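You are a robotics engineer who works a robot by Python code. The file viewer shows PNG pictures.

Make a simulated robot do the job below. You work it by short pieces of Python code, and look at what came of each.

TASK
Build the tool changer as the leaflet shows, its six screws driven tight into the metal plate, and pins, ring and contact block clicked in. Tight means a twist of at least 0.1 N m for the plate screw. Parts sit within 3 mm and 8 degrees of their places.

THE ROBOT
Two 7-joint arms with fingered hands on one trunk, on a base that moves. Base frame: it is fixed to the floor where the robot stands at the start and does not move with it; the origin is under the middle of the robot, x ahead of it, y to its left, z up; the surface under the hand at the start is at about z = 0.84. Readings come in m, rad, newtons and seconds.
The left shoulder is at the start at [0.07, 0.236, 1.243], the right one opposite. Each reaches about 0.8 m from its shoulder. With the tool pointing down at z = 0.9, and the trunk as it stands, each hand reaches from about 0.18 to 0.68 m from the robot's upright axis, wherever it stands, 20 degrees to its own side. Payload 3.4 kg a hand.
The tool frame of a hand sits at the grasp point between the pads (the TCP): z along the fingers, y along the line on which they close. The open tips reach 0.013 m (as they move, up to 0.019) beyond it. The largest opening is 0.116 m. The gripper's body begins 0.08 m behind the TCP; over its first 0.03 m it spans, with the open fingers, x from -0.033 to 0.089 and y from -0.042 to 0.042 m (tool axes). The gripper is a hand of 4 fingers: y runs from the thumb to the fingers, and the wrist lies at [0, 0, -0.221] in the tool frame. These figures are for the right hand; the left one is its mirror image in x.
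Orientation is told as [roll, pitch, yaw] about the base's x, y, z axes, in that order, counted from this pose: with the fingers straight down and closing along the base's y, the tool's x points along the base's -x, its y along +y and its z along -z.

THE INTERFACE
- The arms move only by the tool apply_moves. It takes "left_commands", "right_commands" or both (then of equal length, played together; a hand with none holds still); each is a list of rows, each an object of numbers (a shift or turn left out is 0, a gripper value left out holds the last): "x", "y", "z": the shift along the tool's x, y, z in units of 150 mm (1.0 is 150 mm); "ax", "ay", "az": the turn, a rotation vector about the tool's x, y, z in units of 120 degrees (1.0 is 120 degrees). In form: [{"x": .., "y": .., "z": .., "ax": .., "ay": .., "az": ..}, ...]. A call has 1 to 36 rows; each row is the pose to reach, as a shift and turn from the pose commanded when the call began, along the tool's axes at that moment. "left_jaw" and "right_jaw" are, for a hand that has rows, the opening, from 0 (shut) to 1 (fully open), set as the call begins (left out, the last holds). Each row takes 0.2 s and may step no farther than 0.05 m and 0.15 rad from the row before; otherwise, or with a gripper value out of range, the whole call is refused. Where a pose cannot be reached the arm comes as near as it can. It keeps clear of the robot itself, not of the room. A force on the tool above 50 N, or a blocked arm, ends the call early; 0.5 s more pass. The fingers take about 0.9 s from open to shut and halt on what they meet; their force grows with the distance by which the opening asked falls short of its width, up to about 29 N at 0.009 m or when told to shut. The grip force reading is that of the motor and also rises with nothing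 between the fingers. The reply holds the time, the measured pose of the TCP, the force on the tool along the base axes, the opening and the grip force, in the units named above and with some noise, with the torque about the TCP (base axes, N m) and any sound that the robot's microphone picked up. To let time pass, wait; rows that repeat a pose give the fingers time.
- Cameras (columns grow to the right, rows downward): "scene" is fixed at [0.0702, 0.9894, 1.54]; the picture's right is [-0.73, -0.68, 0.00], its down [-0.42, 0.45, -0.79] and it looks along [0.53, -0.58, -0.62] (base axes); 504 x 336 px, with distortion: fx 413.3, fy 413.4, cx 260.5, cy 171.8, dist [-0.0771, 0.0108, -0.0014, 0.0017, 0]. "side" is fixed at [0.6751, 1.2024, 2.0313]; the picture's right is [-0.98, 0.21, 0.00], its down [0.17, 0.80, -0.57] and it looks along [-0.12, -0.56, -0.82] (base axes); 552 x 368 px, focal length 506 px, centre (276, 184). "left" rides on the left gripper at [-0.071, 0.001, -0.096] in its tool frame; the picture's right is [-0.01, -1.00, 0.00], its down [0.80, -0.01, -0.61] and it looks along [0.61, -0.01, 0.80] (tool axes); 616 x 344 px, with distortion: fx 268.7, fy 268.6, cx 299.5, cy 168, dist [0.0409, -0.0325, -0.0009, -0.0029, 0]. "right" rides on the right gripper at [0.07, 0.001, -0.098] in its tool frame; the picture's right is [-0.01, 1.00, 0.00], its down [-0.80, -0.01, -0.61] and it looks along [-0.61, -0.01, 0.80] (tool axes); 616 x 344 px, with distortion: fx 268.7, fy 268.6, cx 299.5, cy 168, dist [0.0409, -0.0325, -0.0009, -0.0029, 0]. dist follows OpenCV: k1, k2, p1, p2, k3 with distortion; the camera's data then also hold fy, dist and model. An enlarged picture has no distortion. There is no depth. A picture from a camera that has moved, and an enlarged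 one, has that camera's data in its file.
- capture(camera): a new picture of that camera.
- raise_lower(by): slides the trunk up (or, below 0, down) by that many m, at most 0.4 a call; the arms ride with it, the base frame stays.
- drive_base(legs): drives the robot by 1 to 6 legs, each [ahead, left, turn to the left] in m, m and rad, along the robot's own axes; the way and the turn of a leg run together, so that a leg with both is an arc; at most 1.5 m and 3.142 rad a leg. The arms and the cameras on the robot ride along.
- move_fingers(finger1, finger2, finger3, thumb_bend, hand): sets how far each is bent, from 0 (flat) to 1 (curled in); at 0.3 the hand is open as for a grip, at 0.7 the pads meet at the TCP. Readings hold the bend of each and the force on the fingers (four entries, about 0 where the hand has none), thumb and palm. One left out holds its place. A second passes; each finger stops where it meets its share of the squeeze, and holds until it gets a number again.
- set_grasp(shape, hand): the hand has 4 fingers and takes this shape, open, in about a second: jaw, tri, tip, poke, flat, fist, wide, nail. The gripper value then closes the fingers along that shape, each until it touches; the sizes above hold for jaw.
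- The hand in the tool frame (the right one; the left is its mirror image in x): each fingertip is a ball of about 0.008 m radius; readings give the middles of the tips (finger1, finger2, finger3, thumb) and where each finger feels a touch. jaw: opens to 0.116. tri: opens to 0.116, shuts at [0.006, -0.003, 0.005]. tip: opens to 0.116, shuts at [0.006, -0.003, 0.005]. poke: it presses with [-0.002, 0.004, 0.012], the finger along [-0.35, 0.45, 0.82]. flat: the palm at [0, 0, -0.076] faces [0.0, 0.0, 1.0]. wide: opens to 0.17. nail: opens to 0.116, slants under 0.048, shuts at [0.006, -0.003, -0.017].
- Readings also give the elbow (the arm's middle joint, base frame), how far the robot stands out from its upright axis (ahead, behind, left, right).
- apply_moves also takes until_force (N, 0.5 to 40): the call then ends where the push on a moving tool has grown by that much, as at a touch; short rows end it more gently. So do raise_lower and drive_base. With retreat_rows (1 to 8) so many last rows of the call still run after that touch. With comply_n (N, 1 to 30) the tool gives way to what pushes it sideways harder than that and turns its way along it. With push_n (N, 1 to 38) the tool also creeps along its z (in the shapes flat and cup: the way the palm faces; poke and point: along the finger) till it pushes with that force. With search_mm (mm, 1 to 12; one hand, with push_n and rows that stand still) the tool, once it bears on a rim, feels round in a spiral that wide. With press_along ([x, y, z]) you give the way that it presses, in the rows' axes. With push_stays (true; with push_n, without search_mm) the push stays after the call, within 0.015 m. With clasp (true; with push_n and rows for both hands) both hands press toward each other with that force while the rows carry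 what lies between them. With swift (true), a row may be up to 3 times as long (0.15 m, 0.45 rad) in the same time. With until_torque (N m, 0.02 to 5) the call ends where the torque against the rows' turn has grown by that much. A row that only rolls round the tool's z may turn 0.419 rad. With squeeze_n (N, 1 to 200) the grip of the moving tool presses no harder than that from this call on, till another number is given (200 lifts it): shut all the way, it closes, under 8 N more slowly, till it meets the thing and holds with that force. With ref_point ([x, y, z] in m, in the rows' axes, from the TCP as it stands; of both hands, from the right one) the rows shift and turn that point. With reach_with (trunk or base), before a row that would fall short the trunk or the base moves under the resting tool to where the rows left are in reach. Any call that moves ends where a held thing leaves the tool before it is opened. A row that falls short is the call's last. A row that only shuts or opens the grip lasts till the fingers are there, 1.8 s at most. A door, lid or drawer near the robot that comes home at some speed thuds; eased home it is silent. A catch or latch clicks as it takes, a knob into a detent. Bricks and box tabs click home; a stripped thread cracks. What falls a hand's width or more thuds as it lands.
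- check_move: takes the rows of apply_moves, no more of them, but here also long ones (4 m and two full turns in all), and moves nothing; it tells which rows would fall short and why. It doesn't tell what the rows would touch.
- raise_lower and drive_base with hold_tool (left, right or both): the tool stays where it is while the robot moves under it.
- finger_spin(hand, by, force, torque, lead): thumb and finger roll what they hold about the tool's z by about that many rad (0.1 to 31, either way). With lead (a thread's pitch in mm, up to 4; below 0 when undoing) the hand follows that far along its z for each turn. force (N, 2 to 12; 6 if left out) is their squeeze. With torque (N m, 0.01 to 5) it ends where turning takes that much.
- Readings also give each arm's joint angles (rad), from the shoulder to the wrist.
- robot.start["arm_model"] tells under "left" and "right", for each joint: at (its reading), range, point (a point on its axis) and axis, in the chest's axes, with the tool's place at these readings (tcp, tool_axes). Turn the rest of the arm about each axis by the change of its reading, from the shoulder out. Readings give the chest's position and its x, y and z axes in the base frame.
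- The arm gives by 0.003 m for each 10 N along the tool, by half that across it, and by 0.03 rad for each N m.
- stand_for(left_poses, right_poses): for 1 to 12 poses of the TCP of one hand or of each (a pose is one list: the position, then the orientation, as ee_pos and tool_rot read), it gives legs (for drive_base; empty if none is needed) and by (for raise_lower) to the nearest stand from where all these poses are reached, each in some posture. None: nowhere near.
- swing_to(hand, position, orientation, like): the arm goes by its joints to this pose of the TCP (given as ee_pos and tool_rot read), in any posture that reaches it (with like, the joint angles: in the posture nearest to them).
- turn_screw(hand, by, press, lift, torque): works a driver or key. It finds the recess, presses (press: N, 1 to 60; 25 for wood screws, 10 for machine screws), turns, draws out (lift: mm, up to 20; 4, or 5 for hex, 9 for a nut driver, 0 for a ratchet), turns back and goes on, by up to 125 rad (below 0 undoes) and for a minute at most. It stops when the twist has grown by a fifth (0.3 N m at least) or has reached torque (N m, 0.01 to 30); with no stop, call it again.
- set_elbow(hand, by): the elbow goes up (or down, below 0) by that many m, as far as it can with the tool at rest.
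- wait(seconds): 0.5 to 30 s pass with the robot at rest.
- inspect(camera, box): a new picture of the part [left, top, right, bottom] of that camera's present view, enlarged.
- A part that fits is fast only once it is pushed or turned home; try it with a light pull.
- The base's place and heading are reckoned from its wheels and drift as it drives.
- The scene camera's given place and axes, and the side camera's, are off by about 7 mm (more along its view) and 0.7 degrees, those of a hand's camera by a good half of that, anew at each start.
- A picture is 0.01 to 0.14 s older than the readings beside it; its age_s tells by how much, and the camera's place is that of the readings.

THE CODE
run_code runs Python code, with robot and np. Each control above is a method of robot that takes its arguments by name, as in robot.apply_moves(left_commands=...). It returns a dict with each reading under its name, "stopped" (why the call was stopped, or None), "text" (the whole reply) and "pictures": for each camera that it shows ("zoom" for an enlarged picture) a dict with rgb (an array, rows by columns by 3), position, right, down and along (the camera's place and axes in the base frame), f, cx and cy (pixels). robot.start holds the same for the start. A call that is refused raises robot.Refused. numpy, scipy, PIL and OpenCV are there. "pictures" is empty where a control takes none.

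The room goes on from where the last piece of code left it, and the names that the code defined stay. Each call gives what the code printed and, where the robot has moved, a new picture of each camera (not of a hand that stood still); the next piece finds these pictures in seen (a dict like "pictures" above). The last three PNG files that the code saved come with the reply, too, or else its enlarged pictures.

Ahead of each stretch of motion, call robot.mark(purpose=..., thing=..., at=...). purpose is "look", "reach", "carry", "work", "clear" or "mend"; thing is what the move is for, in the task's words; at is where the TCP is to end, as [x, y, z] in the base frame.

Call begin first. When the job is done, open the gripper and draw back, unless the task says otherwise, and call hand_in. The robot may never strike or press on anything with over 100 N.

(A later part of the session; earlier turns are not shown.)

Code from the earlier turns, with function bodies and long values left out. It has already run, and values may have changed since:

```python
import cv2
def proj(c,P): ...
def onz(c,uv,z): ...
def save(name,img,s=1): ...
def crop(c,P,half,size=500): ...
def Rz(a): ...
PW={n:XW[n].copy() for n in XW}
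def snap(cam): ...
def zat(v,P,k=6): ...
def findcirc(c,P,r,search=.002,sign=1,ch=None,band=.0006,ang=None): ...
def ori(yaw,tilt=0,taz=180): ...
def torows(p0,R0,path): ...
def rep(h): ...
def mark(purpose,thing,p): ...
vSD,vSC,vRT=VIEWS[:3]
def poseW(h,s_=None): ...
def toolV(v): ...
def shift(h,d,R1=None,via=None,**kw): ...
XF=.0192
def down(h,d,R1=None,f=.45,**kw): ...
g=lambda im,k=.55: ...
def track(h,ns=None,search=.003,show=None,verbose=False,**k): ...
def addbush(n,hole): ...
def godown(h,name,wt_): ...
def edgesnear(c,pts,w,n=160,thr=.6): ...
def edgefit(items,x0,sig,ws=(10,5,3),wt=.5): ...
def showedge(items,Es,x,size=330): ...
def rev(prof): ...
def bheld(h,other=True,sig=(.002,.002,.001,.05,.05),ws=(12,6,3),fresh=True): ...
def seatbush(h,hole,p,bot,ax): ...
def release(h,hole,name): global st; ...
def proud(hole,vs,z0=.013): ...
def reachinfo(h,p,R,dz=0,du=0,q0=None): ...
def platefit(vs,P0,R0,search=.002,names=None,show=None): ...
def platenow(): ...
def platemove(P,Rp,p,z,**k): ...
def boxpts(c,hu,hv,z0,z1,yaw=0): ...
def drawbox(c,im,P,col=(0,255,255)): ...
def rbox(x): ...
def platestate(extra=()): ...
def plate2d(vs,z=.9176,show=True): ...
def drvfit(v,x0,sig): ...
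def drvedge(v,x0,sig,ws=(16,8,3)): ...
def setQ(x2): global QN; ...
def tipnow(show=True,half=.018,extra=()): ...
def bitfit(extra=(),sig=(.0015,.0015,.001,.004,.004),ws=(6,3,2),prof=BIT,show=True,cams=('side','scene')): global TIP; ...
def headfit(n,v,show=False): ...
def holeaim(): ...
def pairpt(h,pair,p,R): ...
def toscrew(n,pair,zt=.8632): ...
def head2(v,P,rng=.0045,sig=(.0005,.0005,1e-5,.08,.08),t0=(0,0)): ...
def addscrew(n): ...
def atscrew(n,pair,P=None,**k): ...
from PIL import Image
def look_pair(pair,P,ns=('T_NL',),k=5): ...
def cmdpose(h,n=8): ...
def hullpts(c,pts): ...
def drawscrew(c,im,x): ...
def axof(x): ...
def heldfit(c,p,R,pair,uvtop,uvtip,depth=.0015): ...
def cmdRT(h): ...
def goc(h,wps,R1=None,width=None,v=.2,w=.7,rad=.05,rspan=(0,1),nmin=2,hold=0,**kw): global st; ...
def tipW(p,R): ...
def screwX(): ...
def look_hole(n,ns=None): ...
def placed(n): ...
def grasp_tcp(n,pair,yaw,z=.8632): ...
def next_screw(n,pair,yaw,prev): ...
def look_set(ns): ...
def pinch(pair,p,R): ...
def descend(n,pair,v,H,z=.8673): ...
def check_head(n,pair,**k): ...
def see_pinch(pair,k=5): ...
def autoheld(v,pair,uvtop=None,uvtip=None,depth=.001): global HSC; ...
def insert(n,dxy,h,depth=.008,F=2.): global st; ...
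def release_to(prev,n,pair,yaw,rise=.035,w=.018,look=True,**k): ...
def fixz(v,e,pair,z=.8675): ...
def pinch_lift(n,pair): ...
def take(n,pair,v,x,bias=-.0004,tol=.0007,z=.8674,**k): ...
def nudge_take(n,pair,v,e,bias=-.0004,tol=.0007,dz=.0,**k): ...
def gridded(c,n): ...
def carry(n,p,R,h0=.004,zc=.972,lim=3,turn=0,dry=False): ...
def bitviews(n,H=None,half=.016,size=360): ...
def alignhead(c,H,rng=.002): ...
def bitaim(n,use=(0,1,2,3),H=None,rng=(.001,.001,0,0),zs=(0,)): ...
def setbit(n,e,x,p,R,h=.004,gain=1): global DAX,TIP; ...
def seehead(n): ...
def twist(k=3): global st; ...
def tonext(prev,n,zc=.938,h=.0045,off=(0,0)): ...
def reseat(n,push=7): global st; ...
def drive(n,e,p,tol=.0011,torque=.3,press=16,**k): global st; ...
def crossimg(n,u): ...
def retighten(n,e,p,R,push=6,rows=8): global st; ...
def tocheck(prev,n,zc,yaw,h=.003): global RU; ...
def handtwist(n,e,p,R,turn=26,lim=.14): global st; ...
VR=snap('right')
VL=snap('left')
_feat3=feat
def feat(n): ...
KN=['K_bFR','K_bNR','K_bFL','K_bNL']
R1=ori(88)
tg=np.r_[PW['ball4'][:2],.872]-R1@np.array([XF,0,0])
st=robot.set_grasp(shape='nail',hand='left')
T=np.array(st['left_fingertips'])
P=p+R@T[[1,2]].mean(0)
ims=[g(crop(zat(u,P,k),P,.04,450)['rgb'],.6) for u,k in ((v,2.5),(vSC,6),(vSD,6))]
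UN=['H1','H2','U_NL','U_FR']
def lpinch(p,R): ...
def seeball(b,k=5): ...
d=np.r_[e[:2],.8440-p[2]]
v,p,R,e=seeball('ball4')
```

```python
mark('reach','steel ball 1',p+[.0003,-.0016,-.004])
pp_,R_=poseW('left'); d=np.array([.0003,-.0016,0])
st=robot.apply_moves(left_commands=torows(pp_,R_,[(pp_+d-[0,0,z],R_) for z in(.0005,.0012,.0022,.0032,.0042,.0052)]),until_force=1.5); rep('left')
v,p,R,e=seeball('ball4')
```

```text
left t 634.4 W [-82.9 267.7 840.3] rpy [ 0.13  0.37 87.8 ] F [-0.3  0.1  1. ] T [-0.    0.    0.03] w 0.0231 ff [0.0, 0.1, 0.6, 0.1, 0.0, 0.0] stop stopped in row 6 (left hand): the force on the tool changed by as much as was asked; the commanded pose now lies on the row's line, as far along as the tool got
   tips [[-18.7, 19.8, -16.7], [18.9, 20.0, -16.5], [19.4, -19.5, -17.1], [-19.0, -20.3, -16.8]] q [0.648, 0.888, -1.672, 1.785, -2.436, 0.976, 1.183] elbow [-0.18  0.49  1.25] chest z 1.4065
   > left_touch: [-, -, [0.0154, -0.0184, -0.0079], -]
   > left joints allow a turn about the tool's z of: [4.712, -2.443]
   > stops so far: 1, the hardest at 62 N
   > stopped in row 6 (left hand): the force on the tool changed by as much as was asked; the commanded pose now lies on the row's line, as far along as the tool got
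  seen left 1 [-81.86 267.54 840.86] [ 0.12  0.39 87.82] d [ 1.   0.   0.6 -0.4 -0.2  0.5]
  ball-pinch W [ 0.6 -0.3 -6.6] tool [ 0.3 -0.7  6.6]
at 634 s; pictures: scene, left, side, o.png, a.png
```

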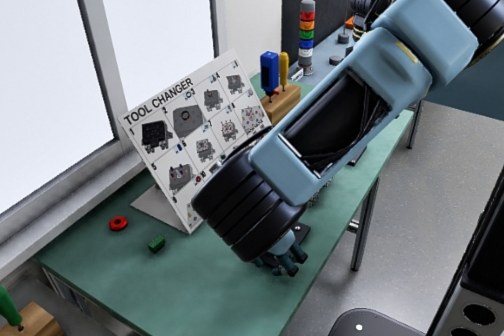

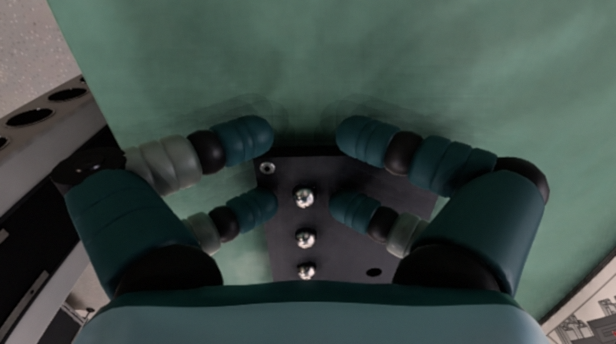

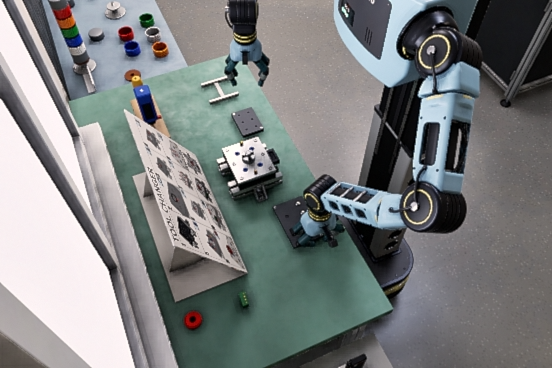

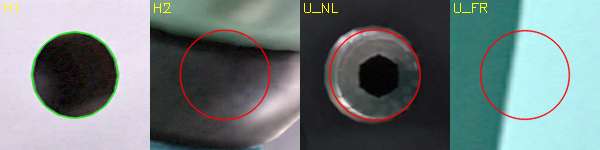

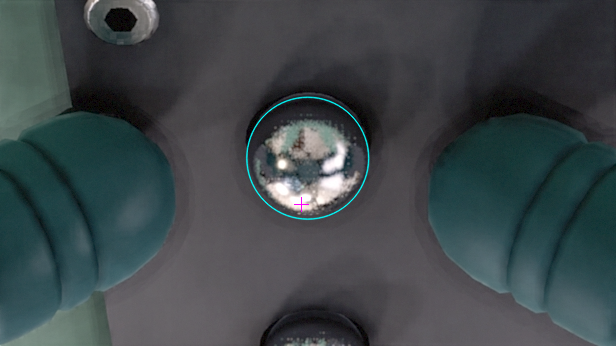

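```python
st=robot.apply_moves(left_commands=[dict(x=0.)]*2,left_jaw=0.,squeeze_n=3,push_n=2); rep('left')
v,p,R,e=seeball('ball4')
```

```text
left t 636.0 W [-80.6 268.4 840.8] rpy [ 0.18  0.48 87.8 ] F [-0.4 -0.3  2. ] T [-0.01  0.02  0.01] w 0.0 ff [0.0, 3.4, 3.6, 0.0, 0.1, 0.1] stop None
   tips [[-19.2, 7.3, -17.3], [18.0, 9.0, -17.8], [18.4, -10.7, -18.1], [-18.8, -5.3, -17.6]] q [0.648, 0.887, -1.67, 1.784, -2.435, 0.977, 1.18] elbow [-0.18  0.49  1.25] chest z 1.4065
   > left_mean force: [0.06, -0.04, 1.31]
   > left_touch: [-, [0.0191, 0.0042, -0.0128], [0.0186, -0.0049, -0.0127], -]
   > right_mean force: [-0.02, -0.22, 0.05]
   > left joints allow a turn about the tool's z of: [4.712, -2.443]
   > stops so far: 1, the hardest at 62 N
  seen left 1 [-81.26 267.91 841.21] [ 0.17  0.49 87.77] d [-0.6 -0.6  0.4 -0.2 -0.2 -0.6]
  ball-pinch W [ 0.  -0.8 -8.1] tool [ 0.7 -0.1  8.1]
at 636 s; pictures: scene, left, side, o.png, a.png
```

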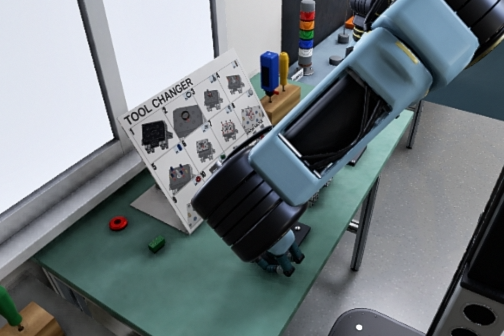

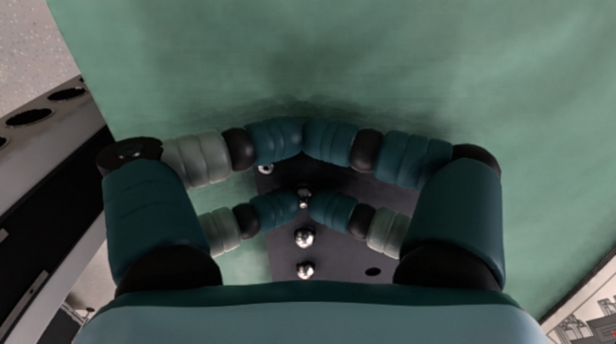

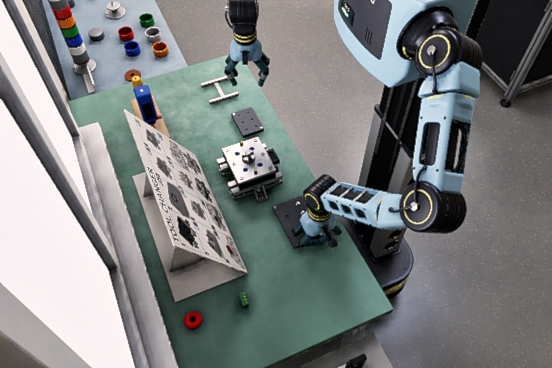

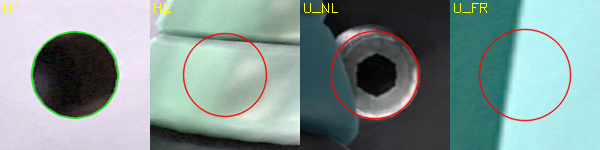

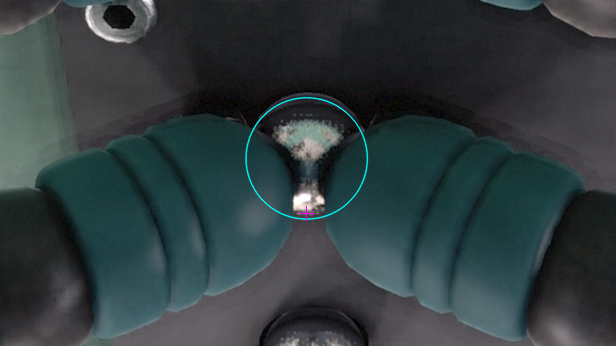

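```python
st=robot.apply_moves(left_commands=[dict(x=0.)]*3,left_jaw=0.,squeeze_n=5,push_n=3); rep('left')
v,p,R,e=seeball('ball4',6)
P=PW['ball4']; save('b.png',np.hstack([g(crop(zat(u,P,6),P,.02,400)['rgb'],.5) for u in (vSC,vSD)]))
```

```text
left t 636.7 W [-80.7 268.4 840.7] rpy [ 0.14  0.53 87.81] F [ 0.1 -0.1  4.3] T [-0.09  0.02  0.02] w 0.0 ff [0.0, 4.6, 5.2, 0.0, 0.0, 0.1] stop None
   tips [[-19.2, 7.3, -17.3], [19.0, 8.5, -17.1], [19.2, -9.0, -16.3], [-18.8, -5.3, -17.6]] q [0.648, 0.887, -1.67, 1.784, -2.435, 0.976, 1.18] elbow [-0.18  0.49  1.25] chest z 1.4066
   > left_mean force: [0.46, 0.48, 2.42]
   > left_touch: [-, [0.019, 0.0061, -0.0129], [0.0187, -0.0049, -0.0132], -]
   > right_mean force: [0.15, -0.31, -0.07]
   > left joints allow a turn about the tool's z of: [4.712, -2.443]
   > stops so far: 1, the hardest at 62 N
  seen left 1 [-81.37 267.91 841.16] [ 0.13  0.54 87.78] d [-0.5 -0.6  0.5 -0.3 -0.3 -0.6]
  ball-pinch W [ 0.1 -0.7 -6.9] tool [ 0.7 -0.2  6.9]
at 637 s; pictures: scene, side, o.png, a.png, b.png
```

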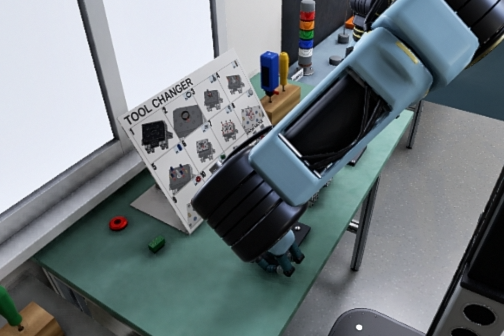

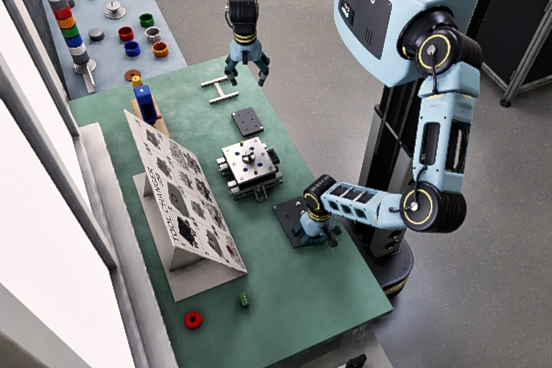

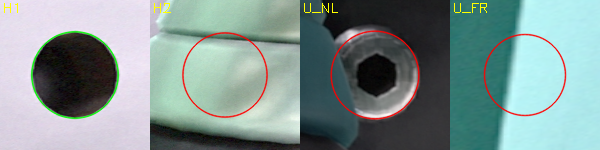

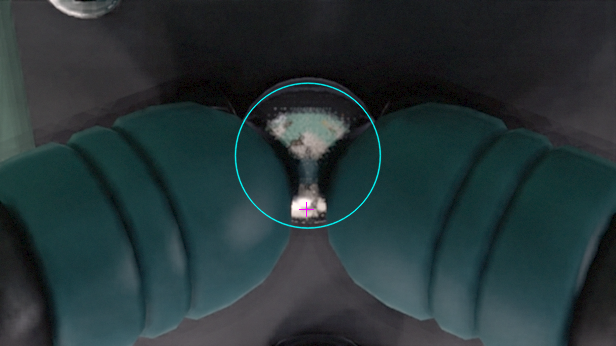

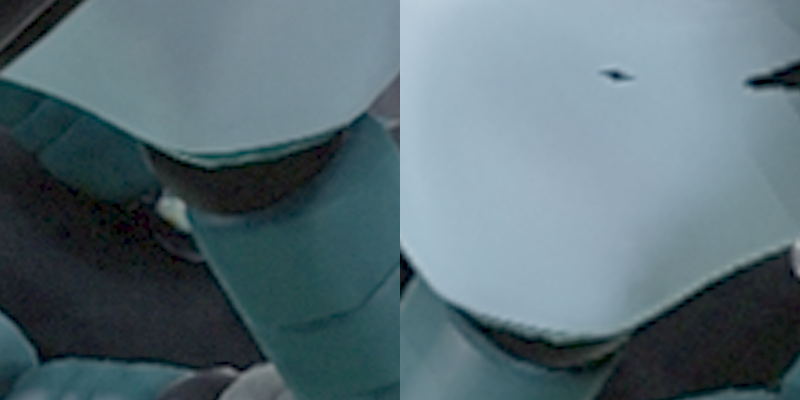

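```python
mark('carry','steel ball 1',p+[0,0,.011]); shift('left',[0,0,.011],None,v=.03,nmin=3)
def heldball(k=6):
    v=snap('left'); p,R=toolV(v); B=p+R@np.array([XF,.0003,-.0099]); c=zat(v,B+[0,0,.001],k); im=g(c['rgb'],.55)
    q=proj(c,B); r=c['f']*.006/np.linalg.norm(B-c['position']); im2=im.copy(); cv2.circle(im2,tuple(np.round(q*16).astype(int).tolist()),int(r*16),(0,255,255),1,cv2.LINE_AA,4)
    save('a.png',np.hstack([im[:,130:486],im2[:,130:486]])); return v,p,R,B
v,p,R,B=heldball()
```

```text
left t 637.9 W [-81.8 265.7 852.5] rpy [ 0.01  0.38 87.86] F [ 0.5 -0.2 -0.5] T [-0.03  0.02 -0.03] w 0.0 ff [0.0, 0.1, 0.0, 0.0, 0.0, 0.0] stop None
   tips [[-19.2, 7.3, -17.3], [19.8, 6.6, -18.9], [19.0, -6.8, -18.5], [-18.8, -5.3, -17.6]] q [0.656, 0.908, -1.663, 1.829, -2.433, 1.004, 1.189] elbow [-0.18  0.49  1.25] chest z 1.4065
   > left joints allow a turn about the tool's z of: [4.712, -2.443]
   > stops so far: 1, the hardest at 62 N
at 638 s; pictures: scene, left, side, a.png
```

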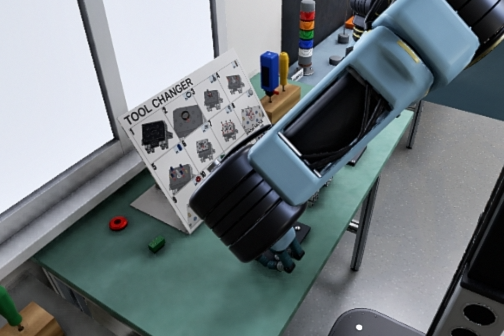

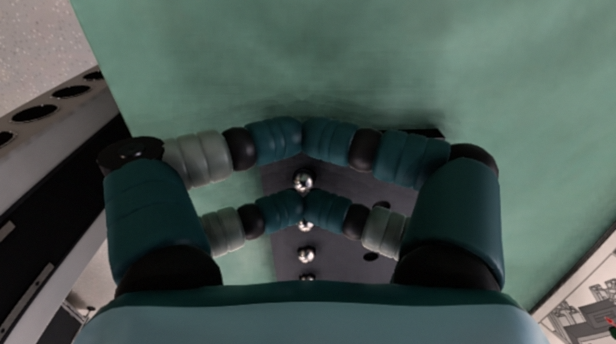

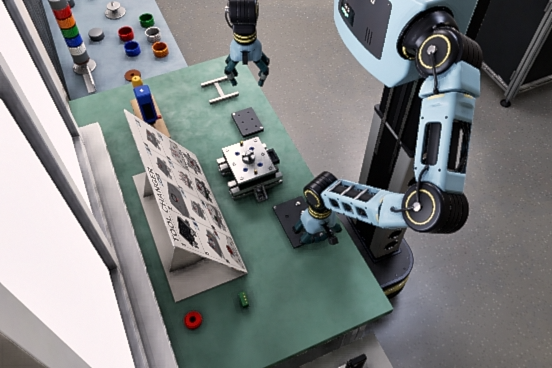

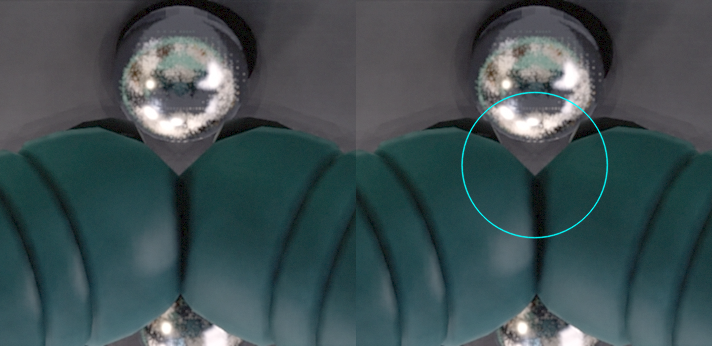

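```python
v,p,R,e=seeball('ball4'); d=np.r_[e[:2]*.8,0]; h=p[2]-.8409
mark('mend','steel ball 1',p+d-[0,0,h]); pp_,R_=poseW('left')
zs=[0,.0005,.002]+list(np.arange(.005,h+.0025,.002))
st=robot.apply_moves(left_commands=torows(pp_,R_,[(pp_+d-[0,0,z],R_) for z in zs]),left_jaw=.019/.116,until_force=1.5); rep('left')
v,p,R,e=seeball('ball4')
```

```text
seen left 1 [-81.91 266.17 851.66] [ 0.02  0.36 87.87] d [-0.2  0.4 -0.8  0.5  0.4  0.1]
  ball-pinch W [  0.7   1.  -19.3] tool [-1.2 -0.7 19.3]
left t 640.8 W [-80.9 267.7 839.8] rpy [ 0.23  0.49 87.79] F [0.2 0.5 1.5] T [-0.07  0.01 -0.02] w 0.0192 ff [0.1, 1.4, 0.0, 0.0, 0.0, 0.0] stop stopped in row 8 (left hand): the force on the tool changed by as much as was asked; the commanded pose now lies on the row's line, as far along as the tool got
   tips [[-18.9, 18.2, -17.4], [19.5, 16.4, -16.6], [18.8, -18.3, -18.0], [-18.8, -17.0, -18.1]] q [0.642, 0.887, -1.663, 1.78, -2.433, 0.977, 1.175] elbow [-0.18  0.49  1.25] chest z 1.4065
   > left_touch: [-, [0.0161, 0.0148, -0.0072], -, -]
   > left joints allow a turn about the tool's z of: [4.712, -2.443]
   > stops so far: 1, the hardest at 62 N
   > stopped in row 8 (left hand): the force on the tool changed by as much as was asked; the commanded pose now lies on the row's line, as far along as the tool got
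  seen left 1 [-80.49 267.65 840.11] [ 0.22  0.5  87.8 ] d [ 0.4  0.   0.3 -0.2 -0.1  0.2]
  ball-pinch W [-0.8 -0.5 -6.4] tool [0.5 0.7 6.4]
at 641 s; pictures: scene, left, side, o.png, a.png
```

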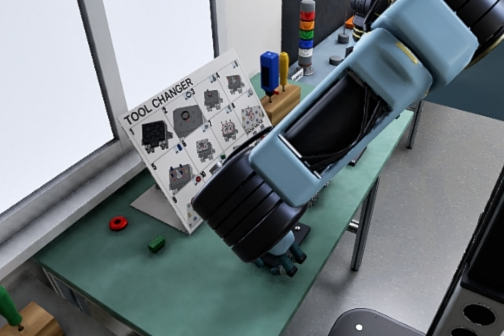

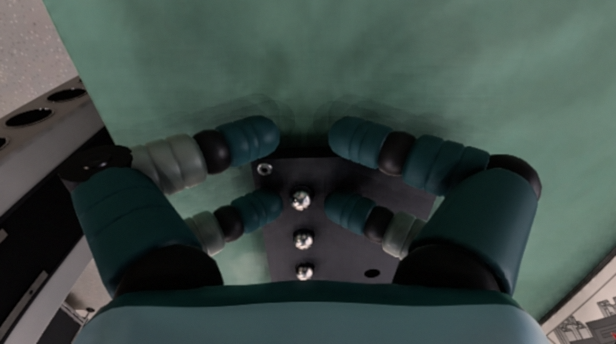

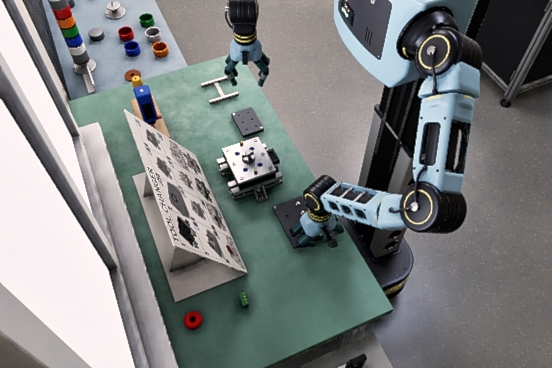

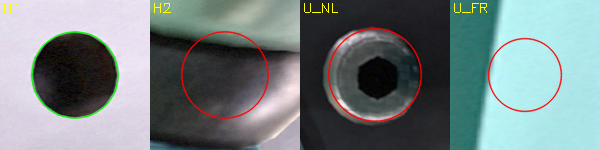

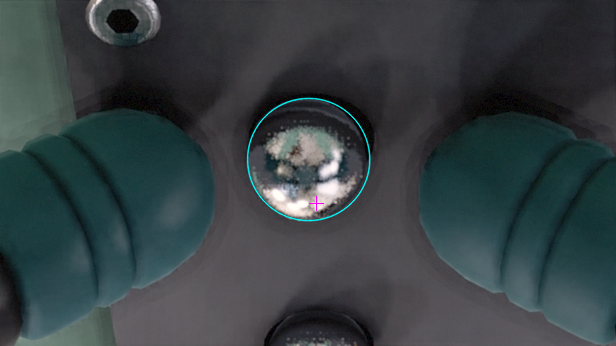

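```python
st=robot.apply_moves(left_commands=[dict(x=0.)]*2,left_jaw=0.,squeeze_n=1.5); rep('left')
v,p,R,e=seeball('ball4',6); a0=np.array(Image.open('a.png'))[:,130:486]
save('a.png',a0)
```

```text
left t 642.3 W [-80.5 267.5 839.9] rpy [ 0.2   0.54 87.78] F [-1.2 -0.8  1.5] T [-0.04 -0.01 -0.03] w 0.0004 ff [0.0, 3.2, 2.7, 0.1, 0.0, 0.0] stop None
   tips [[-19.1, 7.8, -18.3], [18.3, 10.4, -16.6], [19.0, -10.3, -17.4], [-19.3, -7.3, -17.9]] q [0.642, 0.885, -1.663, 1.778, -2.433, 0.977, 1.173] elbow [-0.18  0.49  1.25] chest z 1.4065
   > left_mean force: [-0.4, 0.06, 1.19]
   > left_touch: [-, [0.0189, 0.005, -0.014], [0.0193, -0.0049, -0.0142], -]
   > right_mean force: [-0.15, -0.13, -0.02]
   > left joints allow a turn about the tool's z of: [4.712, -2.443]
   > stops so far: 1, the hardest at 62 N
  seen left 1 [-80.08 267.42 840.19] [ 0.19  0.55 87.79] d [ 0.5  0.   0.3 -0.2 -0.1  0.3]
  ball-pinch W [-1.2 -0.3 -6.2] tool [0.2 1.1 6.2]
at 642 s; pictures: scene, left, side, o.png, a.png
```

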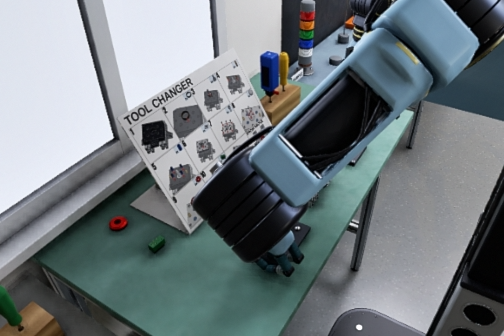

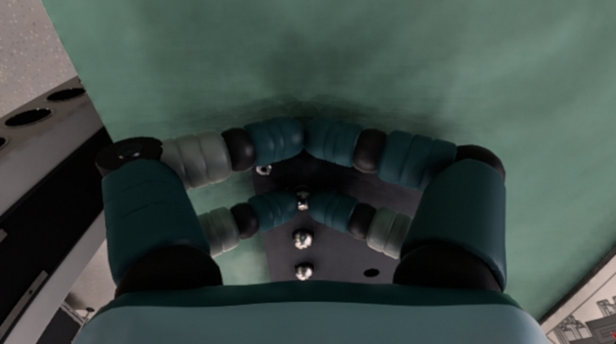

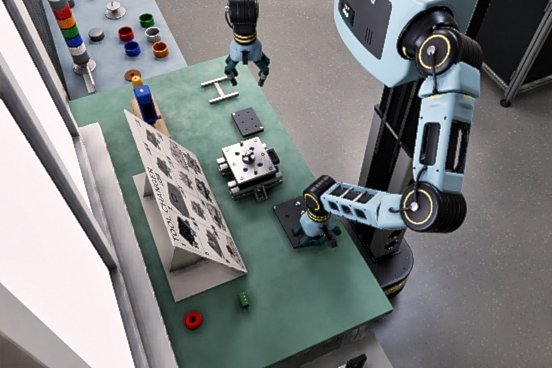

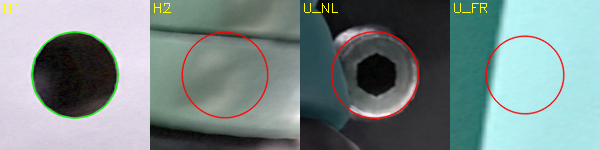

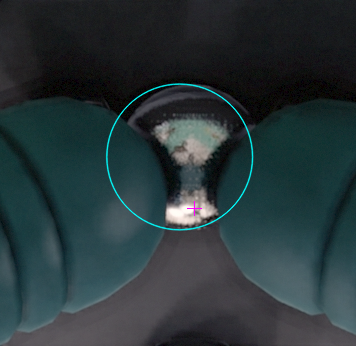

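```python
import inspect as _ins
v,p,R,B=heldball()
import shutil; shutil.copy('a.png','b.png')
p0,_=poseW('left'); print(np.round(p0*1000,1))
mark('carry','steel ball 1',p0+[0,0,.003])
shift('left',[0,0,.003],nmin=2)
print([l for l in st['text'].split('\n') if 'touch' in l])
v,p,R,B=heldball()
```

```text
[-80.5 267.5 839.9]
left t 643.0 W [-81.  267.7 842.2] rpy [ 0.05  0.44 87.82] F [0.2 0.5 0. ] T [0. 0. 0.] w 0.0002 ff [0.0, 1.6, 1.6, 0.0, 0.1, 0.0] stop None
   tips [[-19.1, 7.8, -18.3], [19.8, 8.8, -16.7], [19.0, -10.3, -17.4], [-19.3, -7.3, -17.9]] q [0.644, 0.892, -1.663, 1.789, -2.435, 0.981, 1.176] elbow [-0.18  0.49  1.25] chest z 1.4065
   > left_touch: [-, [0.0204, 0.0044, -0.0121], [0.02, -0.0053, -0.0129], -]
   > left joints allow a turn about the tool's z of: [4.712, -2.443]
   > stops so far: 1, the hardest at 62 N
['left_touch: [-, [0.0204, 0.0044, -0.0121], [0.02, -0.0053, -0.0129], -]']
at 643 s; pictures: scene, side, b.png, a.png
```

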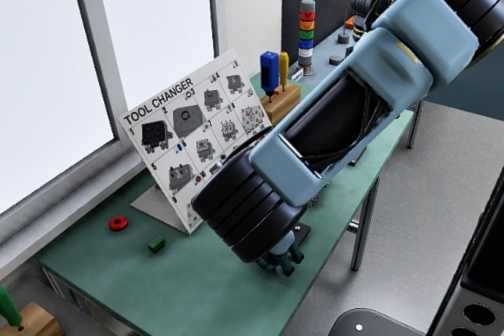

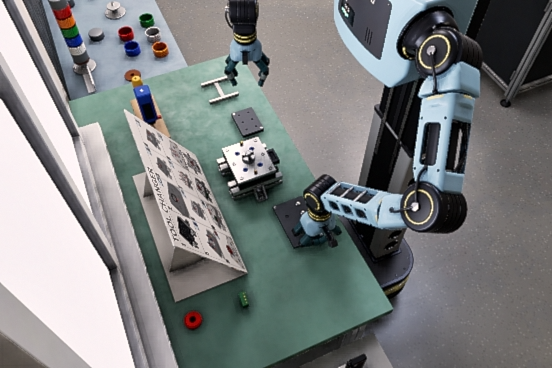

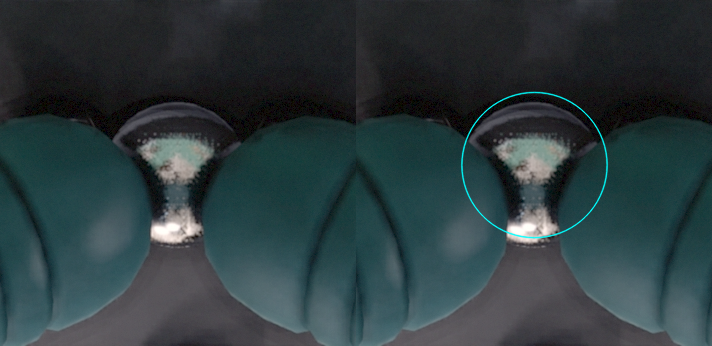

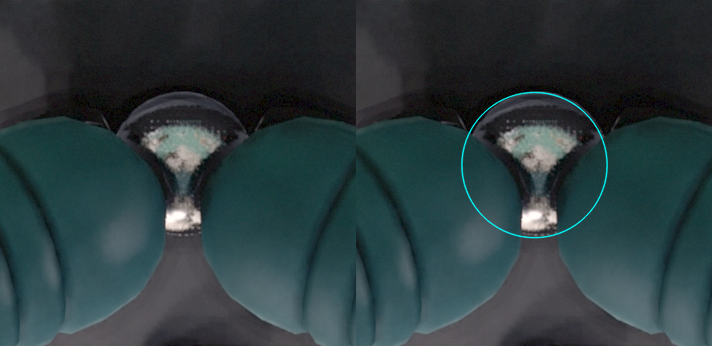

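```python
shutil.copy('a.png','b.png')
st=robot.wait(seconds=1.); rep('left'); print(st['text'])
v,p,R,B=heldball(); shutil.copy('a.png','c.png')
v,p,R,e=seeball('ball4',6)
```

```text
left t 644.1 W [-81.  267.7 842.2] rpy [ 0.06  0.44 87.83] F [0.3 0.3 0.8] T [-0.04 -0.01 -0.02] w 0.0002 ff [0.0, 1.6, 1.7, 0.0, 0.0, 0.0] stop None
   tips [[-19.1, 7.8, -18.3], [19.8, 8.8, -16.7], [19.0, -10.3, -17.4], [-19.3, -7.3, -17.9]] q [0.644, 0.892, -1.663, 1.789, -2.435, 0.981, 1.176] elbow [-0.18  0.49  1.25] chest z 1.4065
   > left_mean force: [-0.02, 0.1, 0.81]
   > left_touch: [-, [0.0199, 0.0033, -0.0109], [0.02, -0.0054, -0.0124], -]
   > right_mean force: [0.22, -0.49, -0.18]
   > stops so far: 1, the hardest at 62 N
t: 644.1
left_ee_pos: [0.4308, 0.5847, 0.8416]
left_tool_rot: [0.0, 0.006, 1.752]
left_force: [0.2, 0.4, 0.8]
left_mean force: [-0.02, 0.1, 0.81]
left_wrist_torque: [-0.04, -0.02, -0.02]
left_gripper_width: 0.0002
left_finger_force: 1.7
left_shape: nail
left_bend: [0.76, 0.75, 0.74, 0.54]
left_finger forces: [0.0, 1.6, 1.7, 0.0, 0.0, 0.0]
left_fingertips: [[-0.0191, 0.0078, -0.0183], [0.0198, 0.0088, -0.0167], [0.019, -0.0103, -0.0174], [-0.0193, -0.0073, -0.0179]]
left_touch: [-, [0.0199, 0.0033, -0.0109], [0.02, -0.0054, -0.0124], -]
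left_joint angles: [0.644, 0.892, -1.663, 1.789, -2.435, 0.981, 1.176]
left_elbow: [0.2845, 0.7793, 1.2507]
right_ee_pos: [0.532, 0.1528, 1.0476]
right_tool_rot: [0.0, 0.0, 1.352]
right_force: [0.2, -0.4, 0.0]
right_mean force: [0.22, -0.49, -0.18]
right_wrist_torque: [0.04, 0.0, -0.01]
right_gripper_width: 0.0558
right_finger_force: 0.0
right_shape: jaw
right_bend: [0.51, 0.51, 0.51, 0.51]
right_finger forces: [0.0, 0.0, 0.0, 0.0, 0.1, 0.1]
right_fingertips: [[0.0184, 0.0362, 0.0048], [-0.0197, 0.0356, 0.0045], [-0.0191, -0.0363, 0.0047], [0.0189, -0.036, 0.0057]]
right_joint angles: [0.815, 1.269, -1.349, 2.382, 1.049, -1.389, -1.58]
right_elbow: [0.4399, -0.1293, 1.3387]
trunk travel left (down, up): [-0.913, 0.027]
robot x, y, heading: [0.1932, 0.3187, 0.202]
stands out: [0.374, 0.263, 0.498, 0.553]
chest position: [0.1922, 0.3195, 1.4065]
chest axes: [[0.9795, 0.2017, -0.0017], [-0.2017, 0.9795, 0.0002], [0.0017, 0.0002, 1.0]]
stops so far: 1, the hardest at 62 N
  seen left 1 [-80.98 267.87 841.96] [ 0.07  0.43 87.83] d [ 0.   0.2 -0.2  0.1  0.1  0.1]
  ball-pinch W [-0.2 -0.7 -8. ] tool [0.6 0.2 8. ]
at 644 s; pictures: scene, side, c.png, o.png, a.png
```

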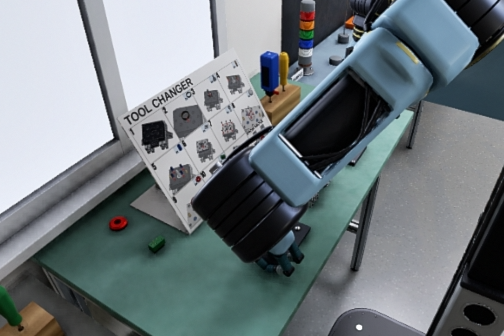

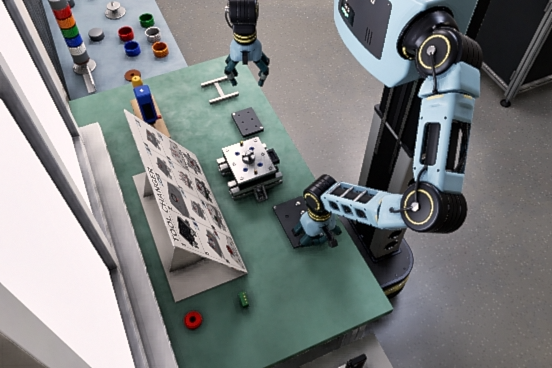

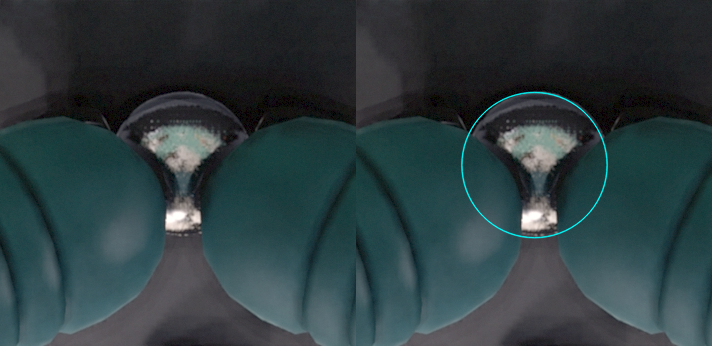

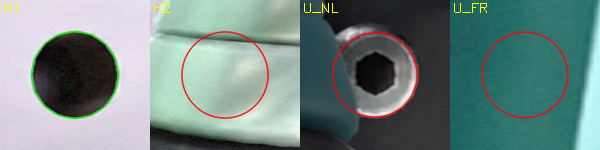

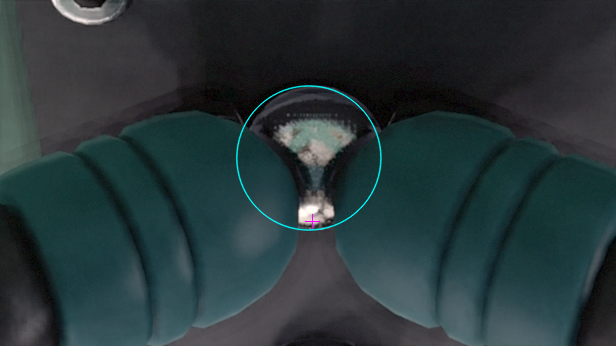

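```python
p0,_=poseW('left')
mark('mend','steel ball 1',p0+[0,0,.001])
shift('left',[0,0,.0008],nmin=2,width=0,squeeze_n=8,hold=2)
print(st['left_finger_force'],st['left_bend'])
v,p,R,e=seeball('ball4',6)
```

```text
left t 645.0 W [-80.5 267.9 843.7] rpy [ 0.11  0.44 87.79] F [ 0.6 -0.4  0.3] T [ 0.07 -0.02  0.01] w 0.0001 ff [0.0, 6.2, 6.5, 0.0, 0.0, 0.1] stop None
   tips [[-19.0, 6.5, -19.5], [19.8, 8.8, -16.7], [19.1, -9.1, -17.7], [-18.2, -5.9, -18.9]] q [0.644, 0.897, -1.662, 1.798, -2.435, 0.986, 1.178] elbow [-0.19  0.49  1.25] chest z 1.4065
   > left_mean force: [0.05, 0.09, 0.15]
   > left_touch: [-, [0.0211, 0.0051, -0.0096], [0.0207, -0.0053, -0.0083], -]
   > right_mean force: [0.36, -0.26, -0.21]
   > left joints allow a turn about the tool's z of: [4.712, -2.443]
   > stops so far: 1, the hardest at 62 N
8.0 [0.77, 0.75, 0.74, 0.54]
  seen left 1 [-81.25 267.88 843.46] [ 0.12  0.43 87.77] d [-0.7 -0.2 -0.2  0.2  0.1 -0.5]
  ball-pinch W [ 0.  -0.7 -9.6] tool [ 0.6 -0.1  9.6]
at 645 s; pictures: scene, side, o.png, a.png
```

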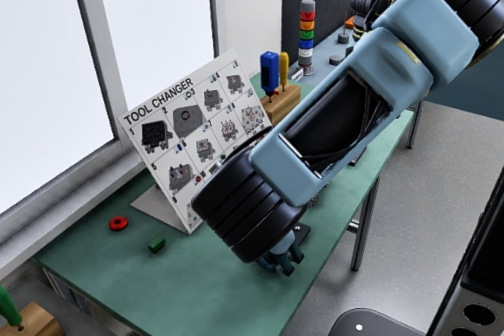

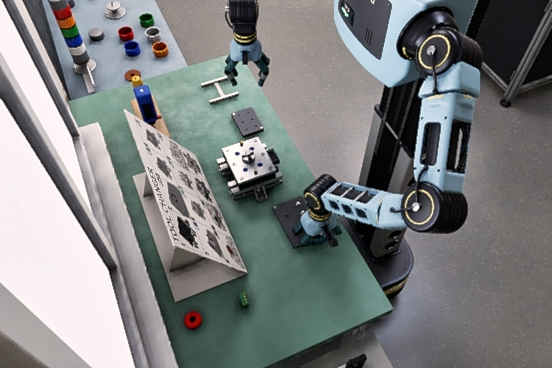

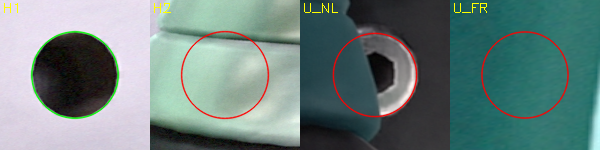

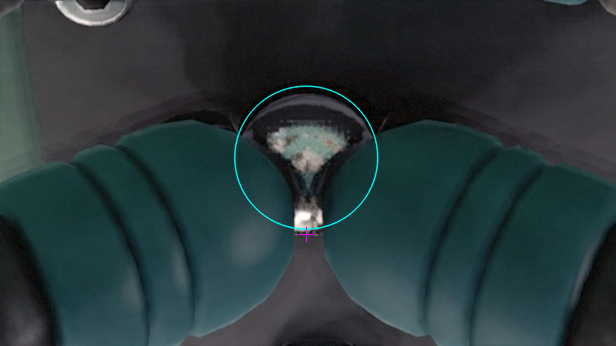

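```python
v,p,R,B=heldball(); shutil.copy('a.png','b.png')
p0,_=poseW('left')
mark('carry','steel ball 1',p0+[0,0,.004])
shift('left',[0,0,.004],nmin=2,hold=3)
v,p,R,B=heldball()
```

```text
left t 646.1 W [-82.  268.4 847.3] rpy [ 0.08  0.43 87.82] F [ 0.1 -0.1  0. ] T [-0.   -0.02  0.02] w 0.0001 ff [0.0, 6.5, 6.5, 0.0, 0.0, 0.0] stop None
   tips [[-19.0, 6.5, -19.5], [19.8, 8.8, -16.7], [19.1, -9.1, -17.7], [-18.2, -5.9, -18.9]] q [0.648, 0.901, -1.66, 1.808, -2.431, 0.995, 1.18] elbow [-0.18  0.49  1.25] chest z 1.4065
   > left_mean force: [0.18, -0.1, 0.06]
   > left_touch: [-, [0.0215, 0.0056, -0.0084], [0.0211, -0.0057, -0.0089], -]
   > right_mean force: [0.21, -0.34, -0.11]
   > left joints allow a turn about the tool's z of: [4.712, -2.443]
   > stops so far: 1, the hardest at 62 N
at 646 s; pictures: scene, left, side, b.png, a.png
```

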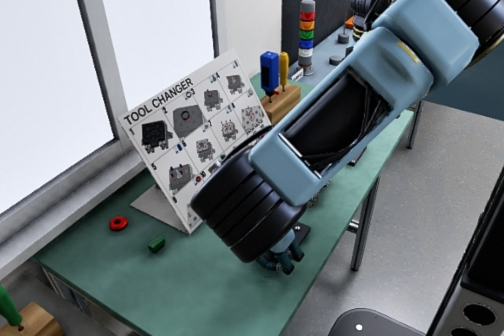

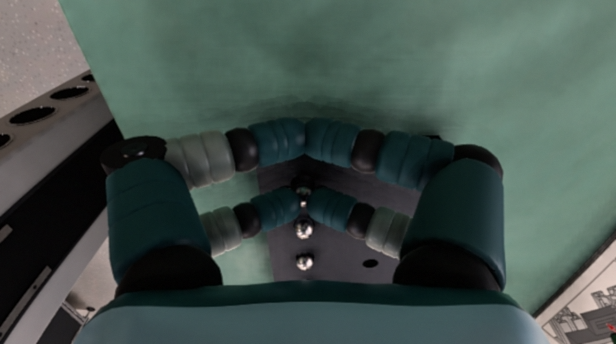

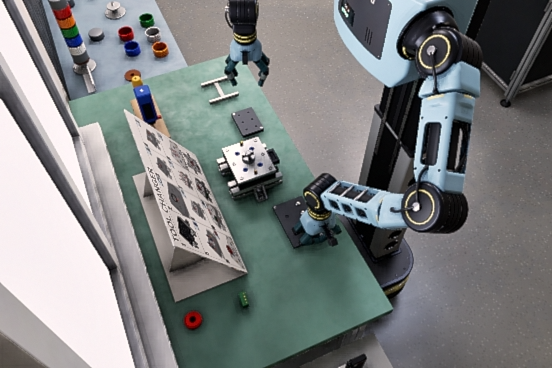

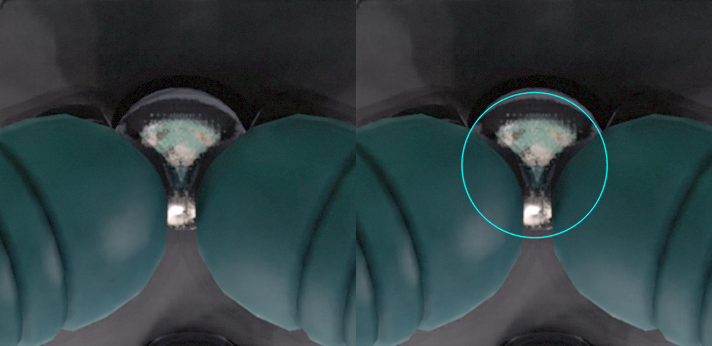

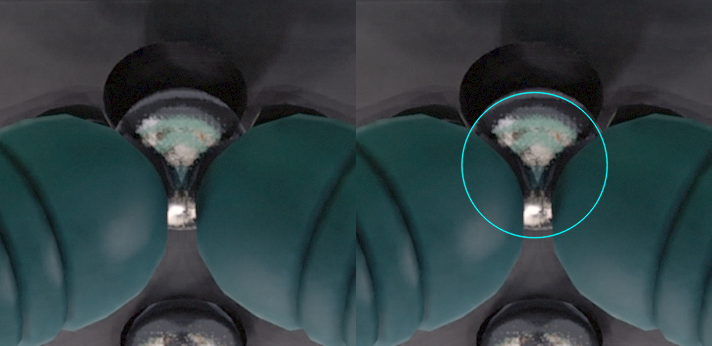

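```python
print(XF)
vr,pr,Rr=track('right',KN,show='o.png')
POCK={'-v':np.array([0,-.0143,.9355]),'+v':np.array([0,.0143,.9355]),'+u':np.array([.0143,0,.9355]),'-u':np.array([-.0143,0,.9355])}
def bossview(v,k=6,name='a.png',s=2,extra=()):
    c=zat(v,np.array([0,0,.9355]),k); cc=crop(c,[0,0,.9355],.032,600); im=g(cc['rgb'],.8); im2=im.copy()
    t=np.linspace(0,2*np.pi,90)
    def circ(P,r,col):
        q=proj(cc,np.array(P)+r*np.c_[np.cos(t),np.sin(t),0*t]); cv2.polylines(im2,[np.round(q*16).astype(np.int32)],True,col,1,cv2.LINE_AA,4)
    for P in POCK.values(): circ(P,.0065,(255,0,255))
    circ([0,0,.9355],.019,(0,255,0)); circ([0,0,.9472],.008,(0,255,255))
    for P in extra:
        q=proj(cc,np.array(P)); r=cc['f']*.006/np.linalg.norm(np.array(P)-cc['position']); cv2.circle(im2,tuple(np.round(q*16).astype(int).tolist()),int(r*16),(255,255,0),1,cv2.LINE_AA,4)
    save(name,np.hstack([im,im2])); return cc
cc=bossview(vr)
```

```text
0.0192
  seen right 3 [ -73.16 -173.52 1045.66] [ 0.01  0.13 64.86] d [-0. -0. -0. -0.  0.  0.]
at 646 s; pictures: o.png, a.png
```

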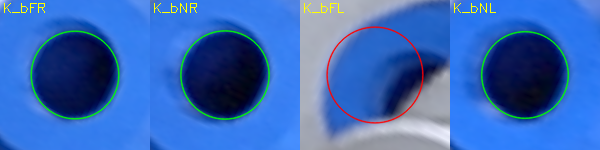

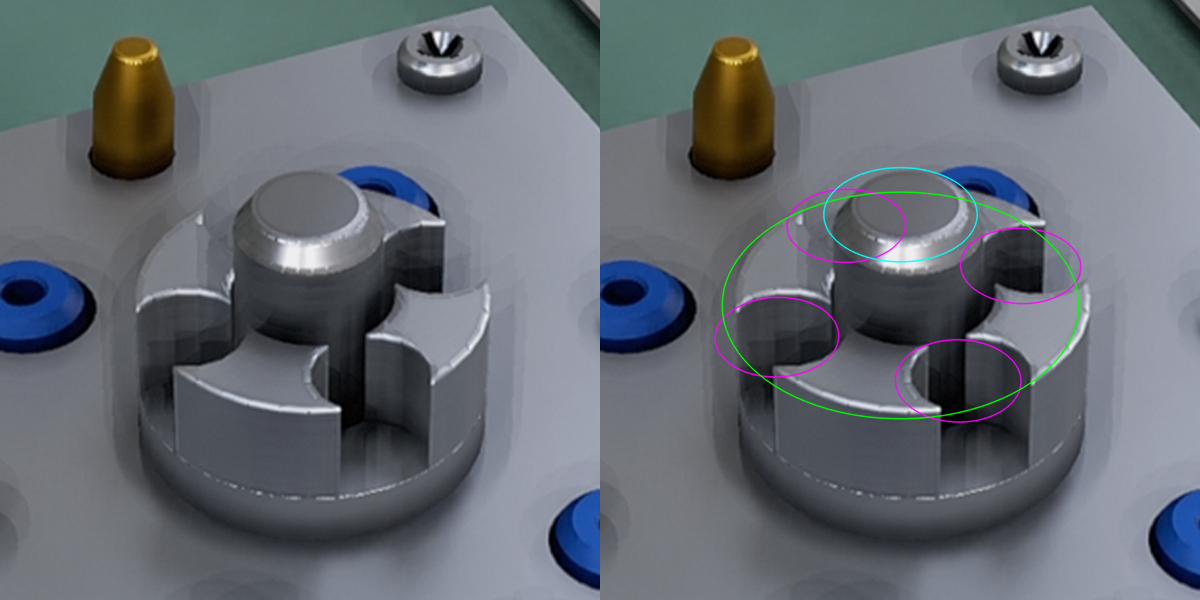

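```python
for n in KN: print(n,np.round(PW[n]*1000,1))
print({k:np.round(PW[k]*1000,1).tolist() for k in PW})
# top-down rectified view of the boss top
c=zat(vr,np.array([0,0,.9355]),6)
```

```text
K_bFR [ 22.9 -31.4 920.5]
K_bNR [-20.8 -31.1 920.6]
K_bFL [ 22.   31.  920.3]
K_bNL [-20.8  30.9 920.6]
{'B_sFR': [43.0, -54.0, 907.3], 'B_sNR': [-43.0, -54.0, 907.3], 'B_sFM': [43.0, 0.0, 907.3], 'B_sNM': [-43.0, 0.0, 907.3], 'B_sFL': [43.0, 54.0, 907.3], 'B_sNL': [-43.0, 54.0, 907.3], 'B_pR': [0.0, -54.0, 907.3], 'B_pL': [0.0, 54.0, 907.3], 'B_bFR': [22.0, -31.0, 907.3], 'B_bNR': [-22.0, -31.0, 907.3], 'B_bFL': [22.0, 31.0, 907.3], 'B_bNL': [-22.0, 31.0, 907.3], 'B_c': [0.0, 0.0, 907.3], 'P_sFR': [3.2, -413.7, 862.9], 'P_sNR': [-82.8, -413.6, 862.9], 'P_sFM': [3.2, -359.7, 863.0], 'P_sNM': [-82.7, -359.6, 863.0], 'P_sFL': [3.2, -305.7, 863.0], 'P_sNL': [-82.7, -305.7, 863.0], 'P_pR': [-39.8, -413.6, 863.0], 'P_pL': [-39.8, -305.7, 863.0], 'P_bFR': [-17.8, -390.6, 863.0], 'P_bNR': [-61.8, -390.6, 863.0], 'P_bFL': [-17.8, -328.7, 863.0], 'P_bNL': [-61.8, -328.7, 863.0], 'S_FR': [-53.6, -221.7, 862.7], 'S_NR': [-85.7, -222.0, 862.2], 'S_FM': [-53.9, -190.1, 862.5], 'S_NM': [-85.7, -189.8, 862.4], 'S_FL': [-53.7, -157.7, 862.6], 'S_NL': [-85.7, -157.8, 862.4], 'T_FR': [-41.0, -233.8, 853.2], 'T_NL': [-98.8, -145.9, 853.1], 'ball1': [-82.1, 152.3, 850.9], 'ball2': [-82.1, 184.3, 850.9], 'ball3': [-82.1, 216.3, 851.2], 'ball4': [-82.2, 248.1, 851.2], 'pin1': [-38.0, 175.7, 879.1], 'pin2': [-38.0, 223.8, 879.1], 'U_FR': [-21.2, 135.8, 848.6], 'U_NL': [-98.9, 263.9, 848.3], 'b1': [23.9, 133.6, 861.9], 'b2': [87.1, 149.3, 861.9], 'b3': [221.9, 404.2, 862.2], 'b4': [-138.1, -158.4, 862.0], 'piston': [75.3, -197.2, 892.0], 'blue': [208.1, -227.2, 1065.2], 'yellow': [212.2, -310.2, 1035.3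], 'ring': [290.2, 347.8, 850.5], 'cb_NR': [154.9, 341.8, 864.8], 'cb_FR': [161.9, 341.2, 864.9], 'cb_NL': [157.0, 365.8, 864.9], 'cb_FL': [164.1, 365.1, 865.1], 'lf_BL': [122.6, 285.8, 845.5], 'lf_BR': [121.5, -133.3, 844.7], 'lf_TL': [272.1, 285.0, 1103.7], 'lf_TR': [270.8, -134.7, 1103.2], 'spring': [126.2, 425.8, 844.3], 'rod': [0.0, 0.0, 947.2], 'H1': [-38.0, 175.9, 848.3], 'H2': [-38.0, 223.9, 848.2], 'tR': [0.0, -54.0, 932.4], 'tL': [-1.5, 53.1, 932.4], 'Q_sFR0': [42.6, -54.2, 917.7], 'Q_sNR0': [-43.3, -53.5, 917.5], 'Q_sFM0': [43.2, -0.3, 917.5], 'Q_sNM0': [-42.8, 0.5, 917.6], 'Q_sFL0': [43.7, 53.7, 917.6], 'Q_sNL0': [-42.3, 54.5, 917.6], 'K_bFR': [22.9, -31.4, 920.5], 'K_bNR': [-20.8, -31.1, 920.6], 'K_bFL': [22.0, 31.0, 920.3], 'K_bNL': [-20.8, 30.9, 920.6]}
at 646 s; pictures: 4110_zoom.png
```

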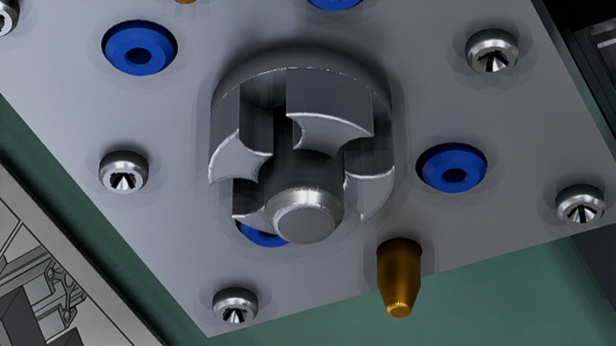

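```python
from scipy.optimize import least_squares
# (pocket azimuth, side, outer?, pixel)
CP=[(180,1,1,(174,368)),(270,-1,1,(341,410)),(180,1,0,(241,341)),(270,-1,0,(328,346)),(270,1,0,(366,337)),(270,1,1,(430,382)),(0,-1,1,(491,287)),(0,-1,0,(394,287)),(0,1,1,(445,222)),(180,-1,1,(135,308)),(180,-1,0,(233,302)),(90,1,1,(200,212))]
def cpts(x):
    out=[]
    for az,s,o,_ in CP:
        a,b=(x[4],x[5]) if o else (x[6],x[7]); out.append(np.r_[x[0],x[1],x[2]]+Rz(az+x[3])@np.array([a,s*b,0]))
    return np.array(out)
for z in(.9345,.9355,.9365,.9375):
    r=least_squares(lambda x:np.r_[(proj(cc,cpts(x))-np.array([c[3] for c in CP])).ravel(),(x[2]-z)*1e5],[0,0,.9355,0,.018,.005,.009,.003],x_scale=[.001]*3+[1]+[.001]*4)
    print(np.round(r.x[[0,1,2,4,5,6,7]]*1000,2),round(r.x[3],2),np.round(np.sqrt(np.mean(r.fun**2)),2))
for z in(.9465,.9472,.948): print(z,np.round(onz(cc,np.array([309.,205.]),z)*1000,1))
```

```text
[  2.1    1.24 934.5   18.29   5.44   8.76   2.35] -0.86 3.41
[  1.58   0.13 935.5   18.21   5.41   8.72   2.34] -0.86 3.41
[  1.07  -0.97 936.5   18.12   5.39   8.68   2.33] -0.86 3.41
[  0.55  -2.08 937.5   18.04   5.36   8.64   2.32] -0.86 3.41
0.9465 [  1.8   1.7 946.5]
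0.9472 [  1.5   0.9 947.2]
0.948 [  1.  -0. 948.]
at 646 s; pictures: none, as the robot has not moved
```

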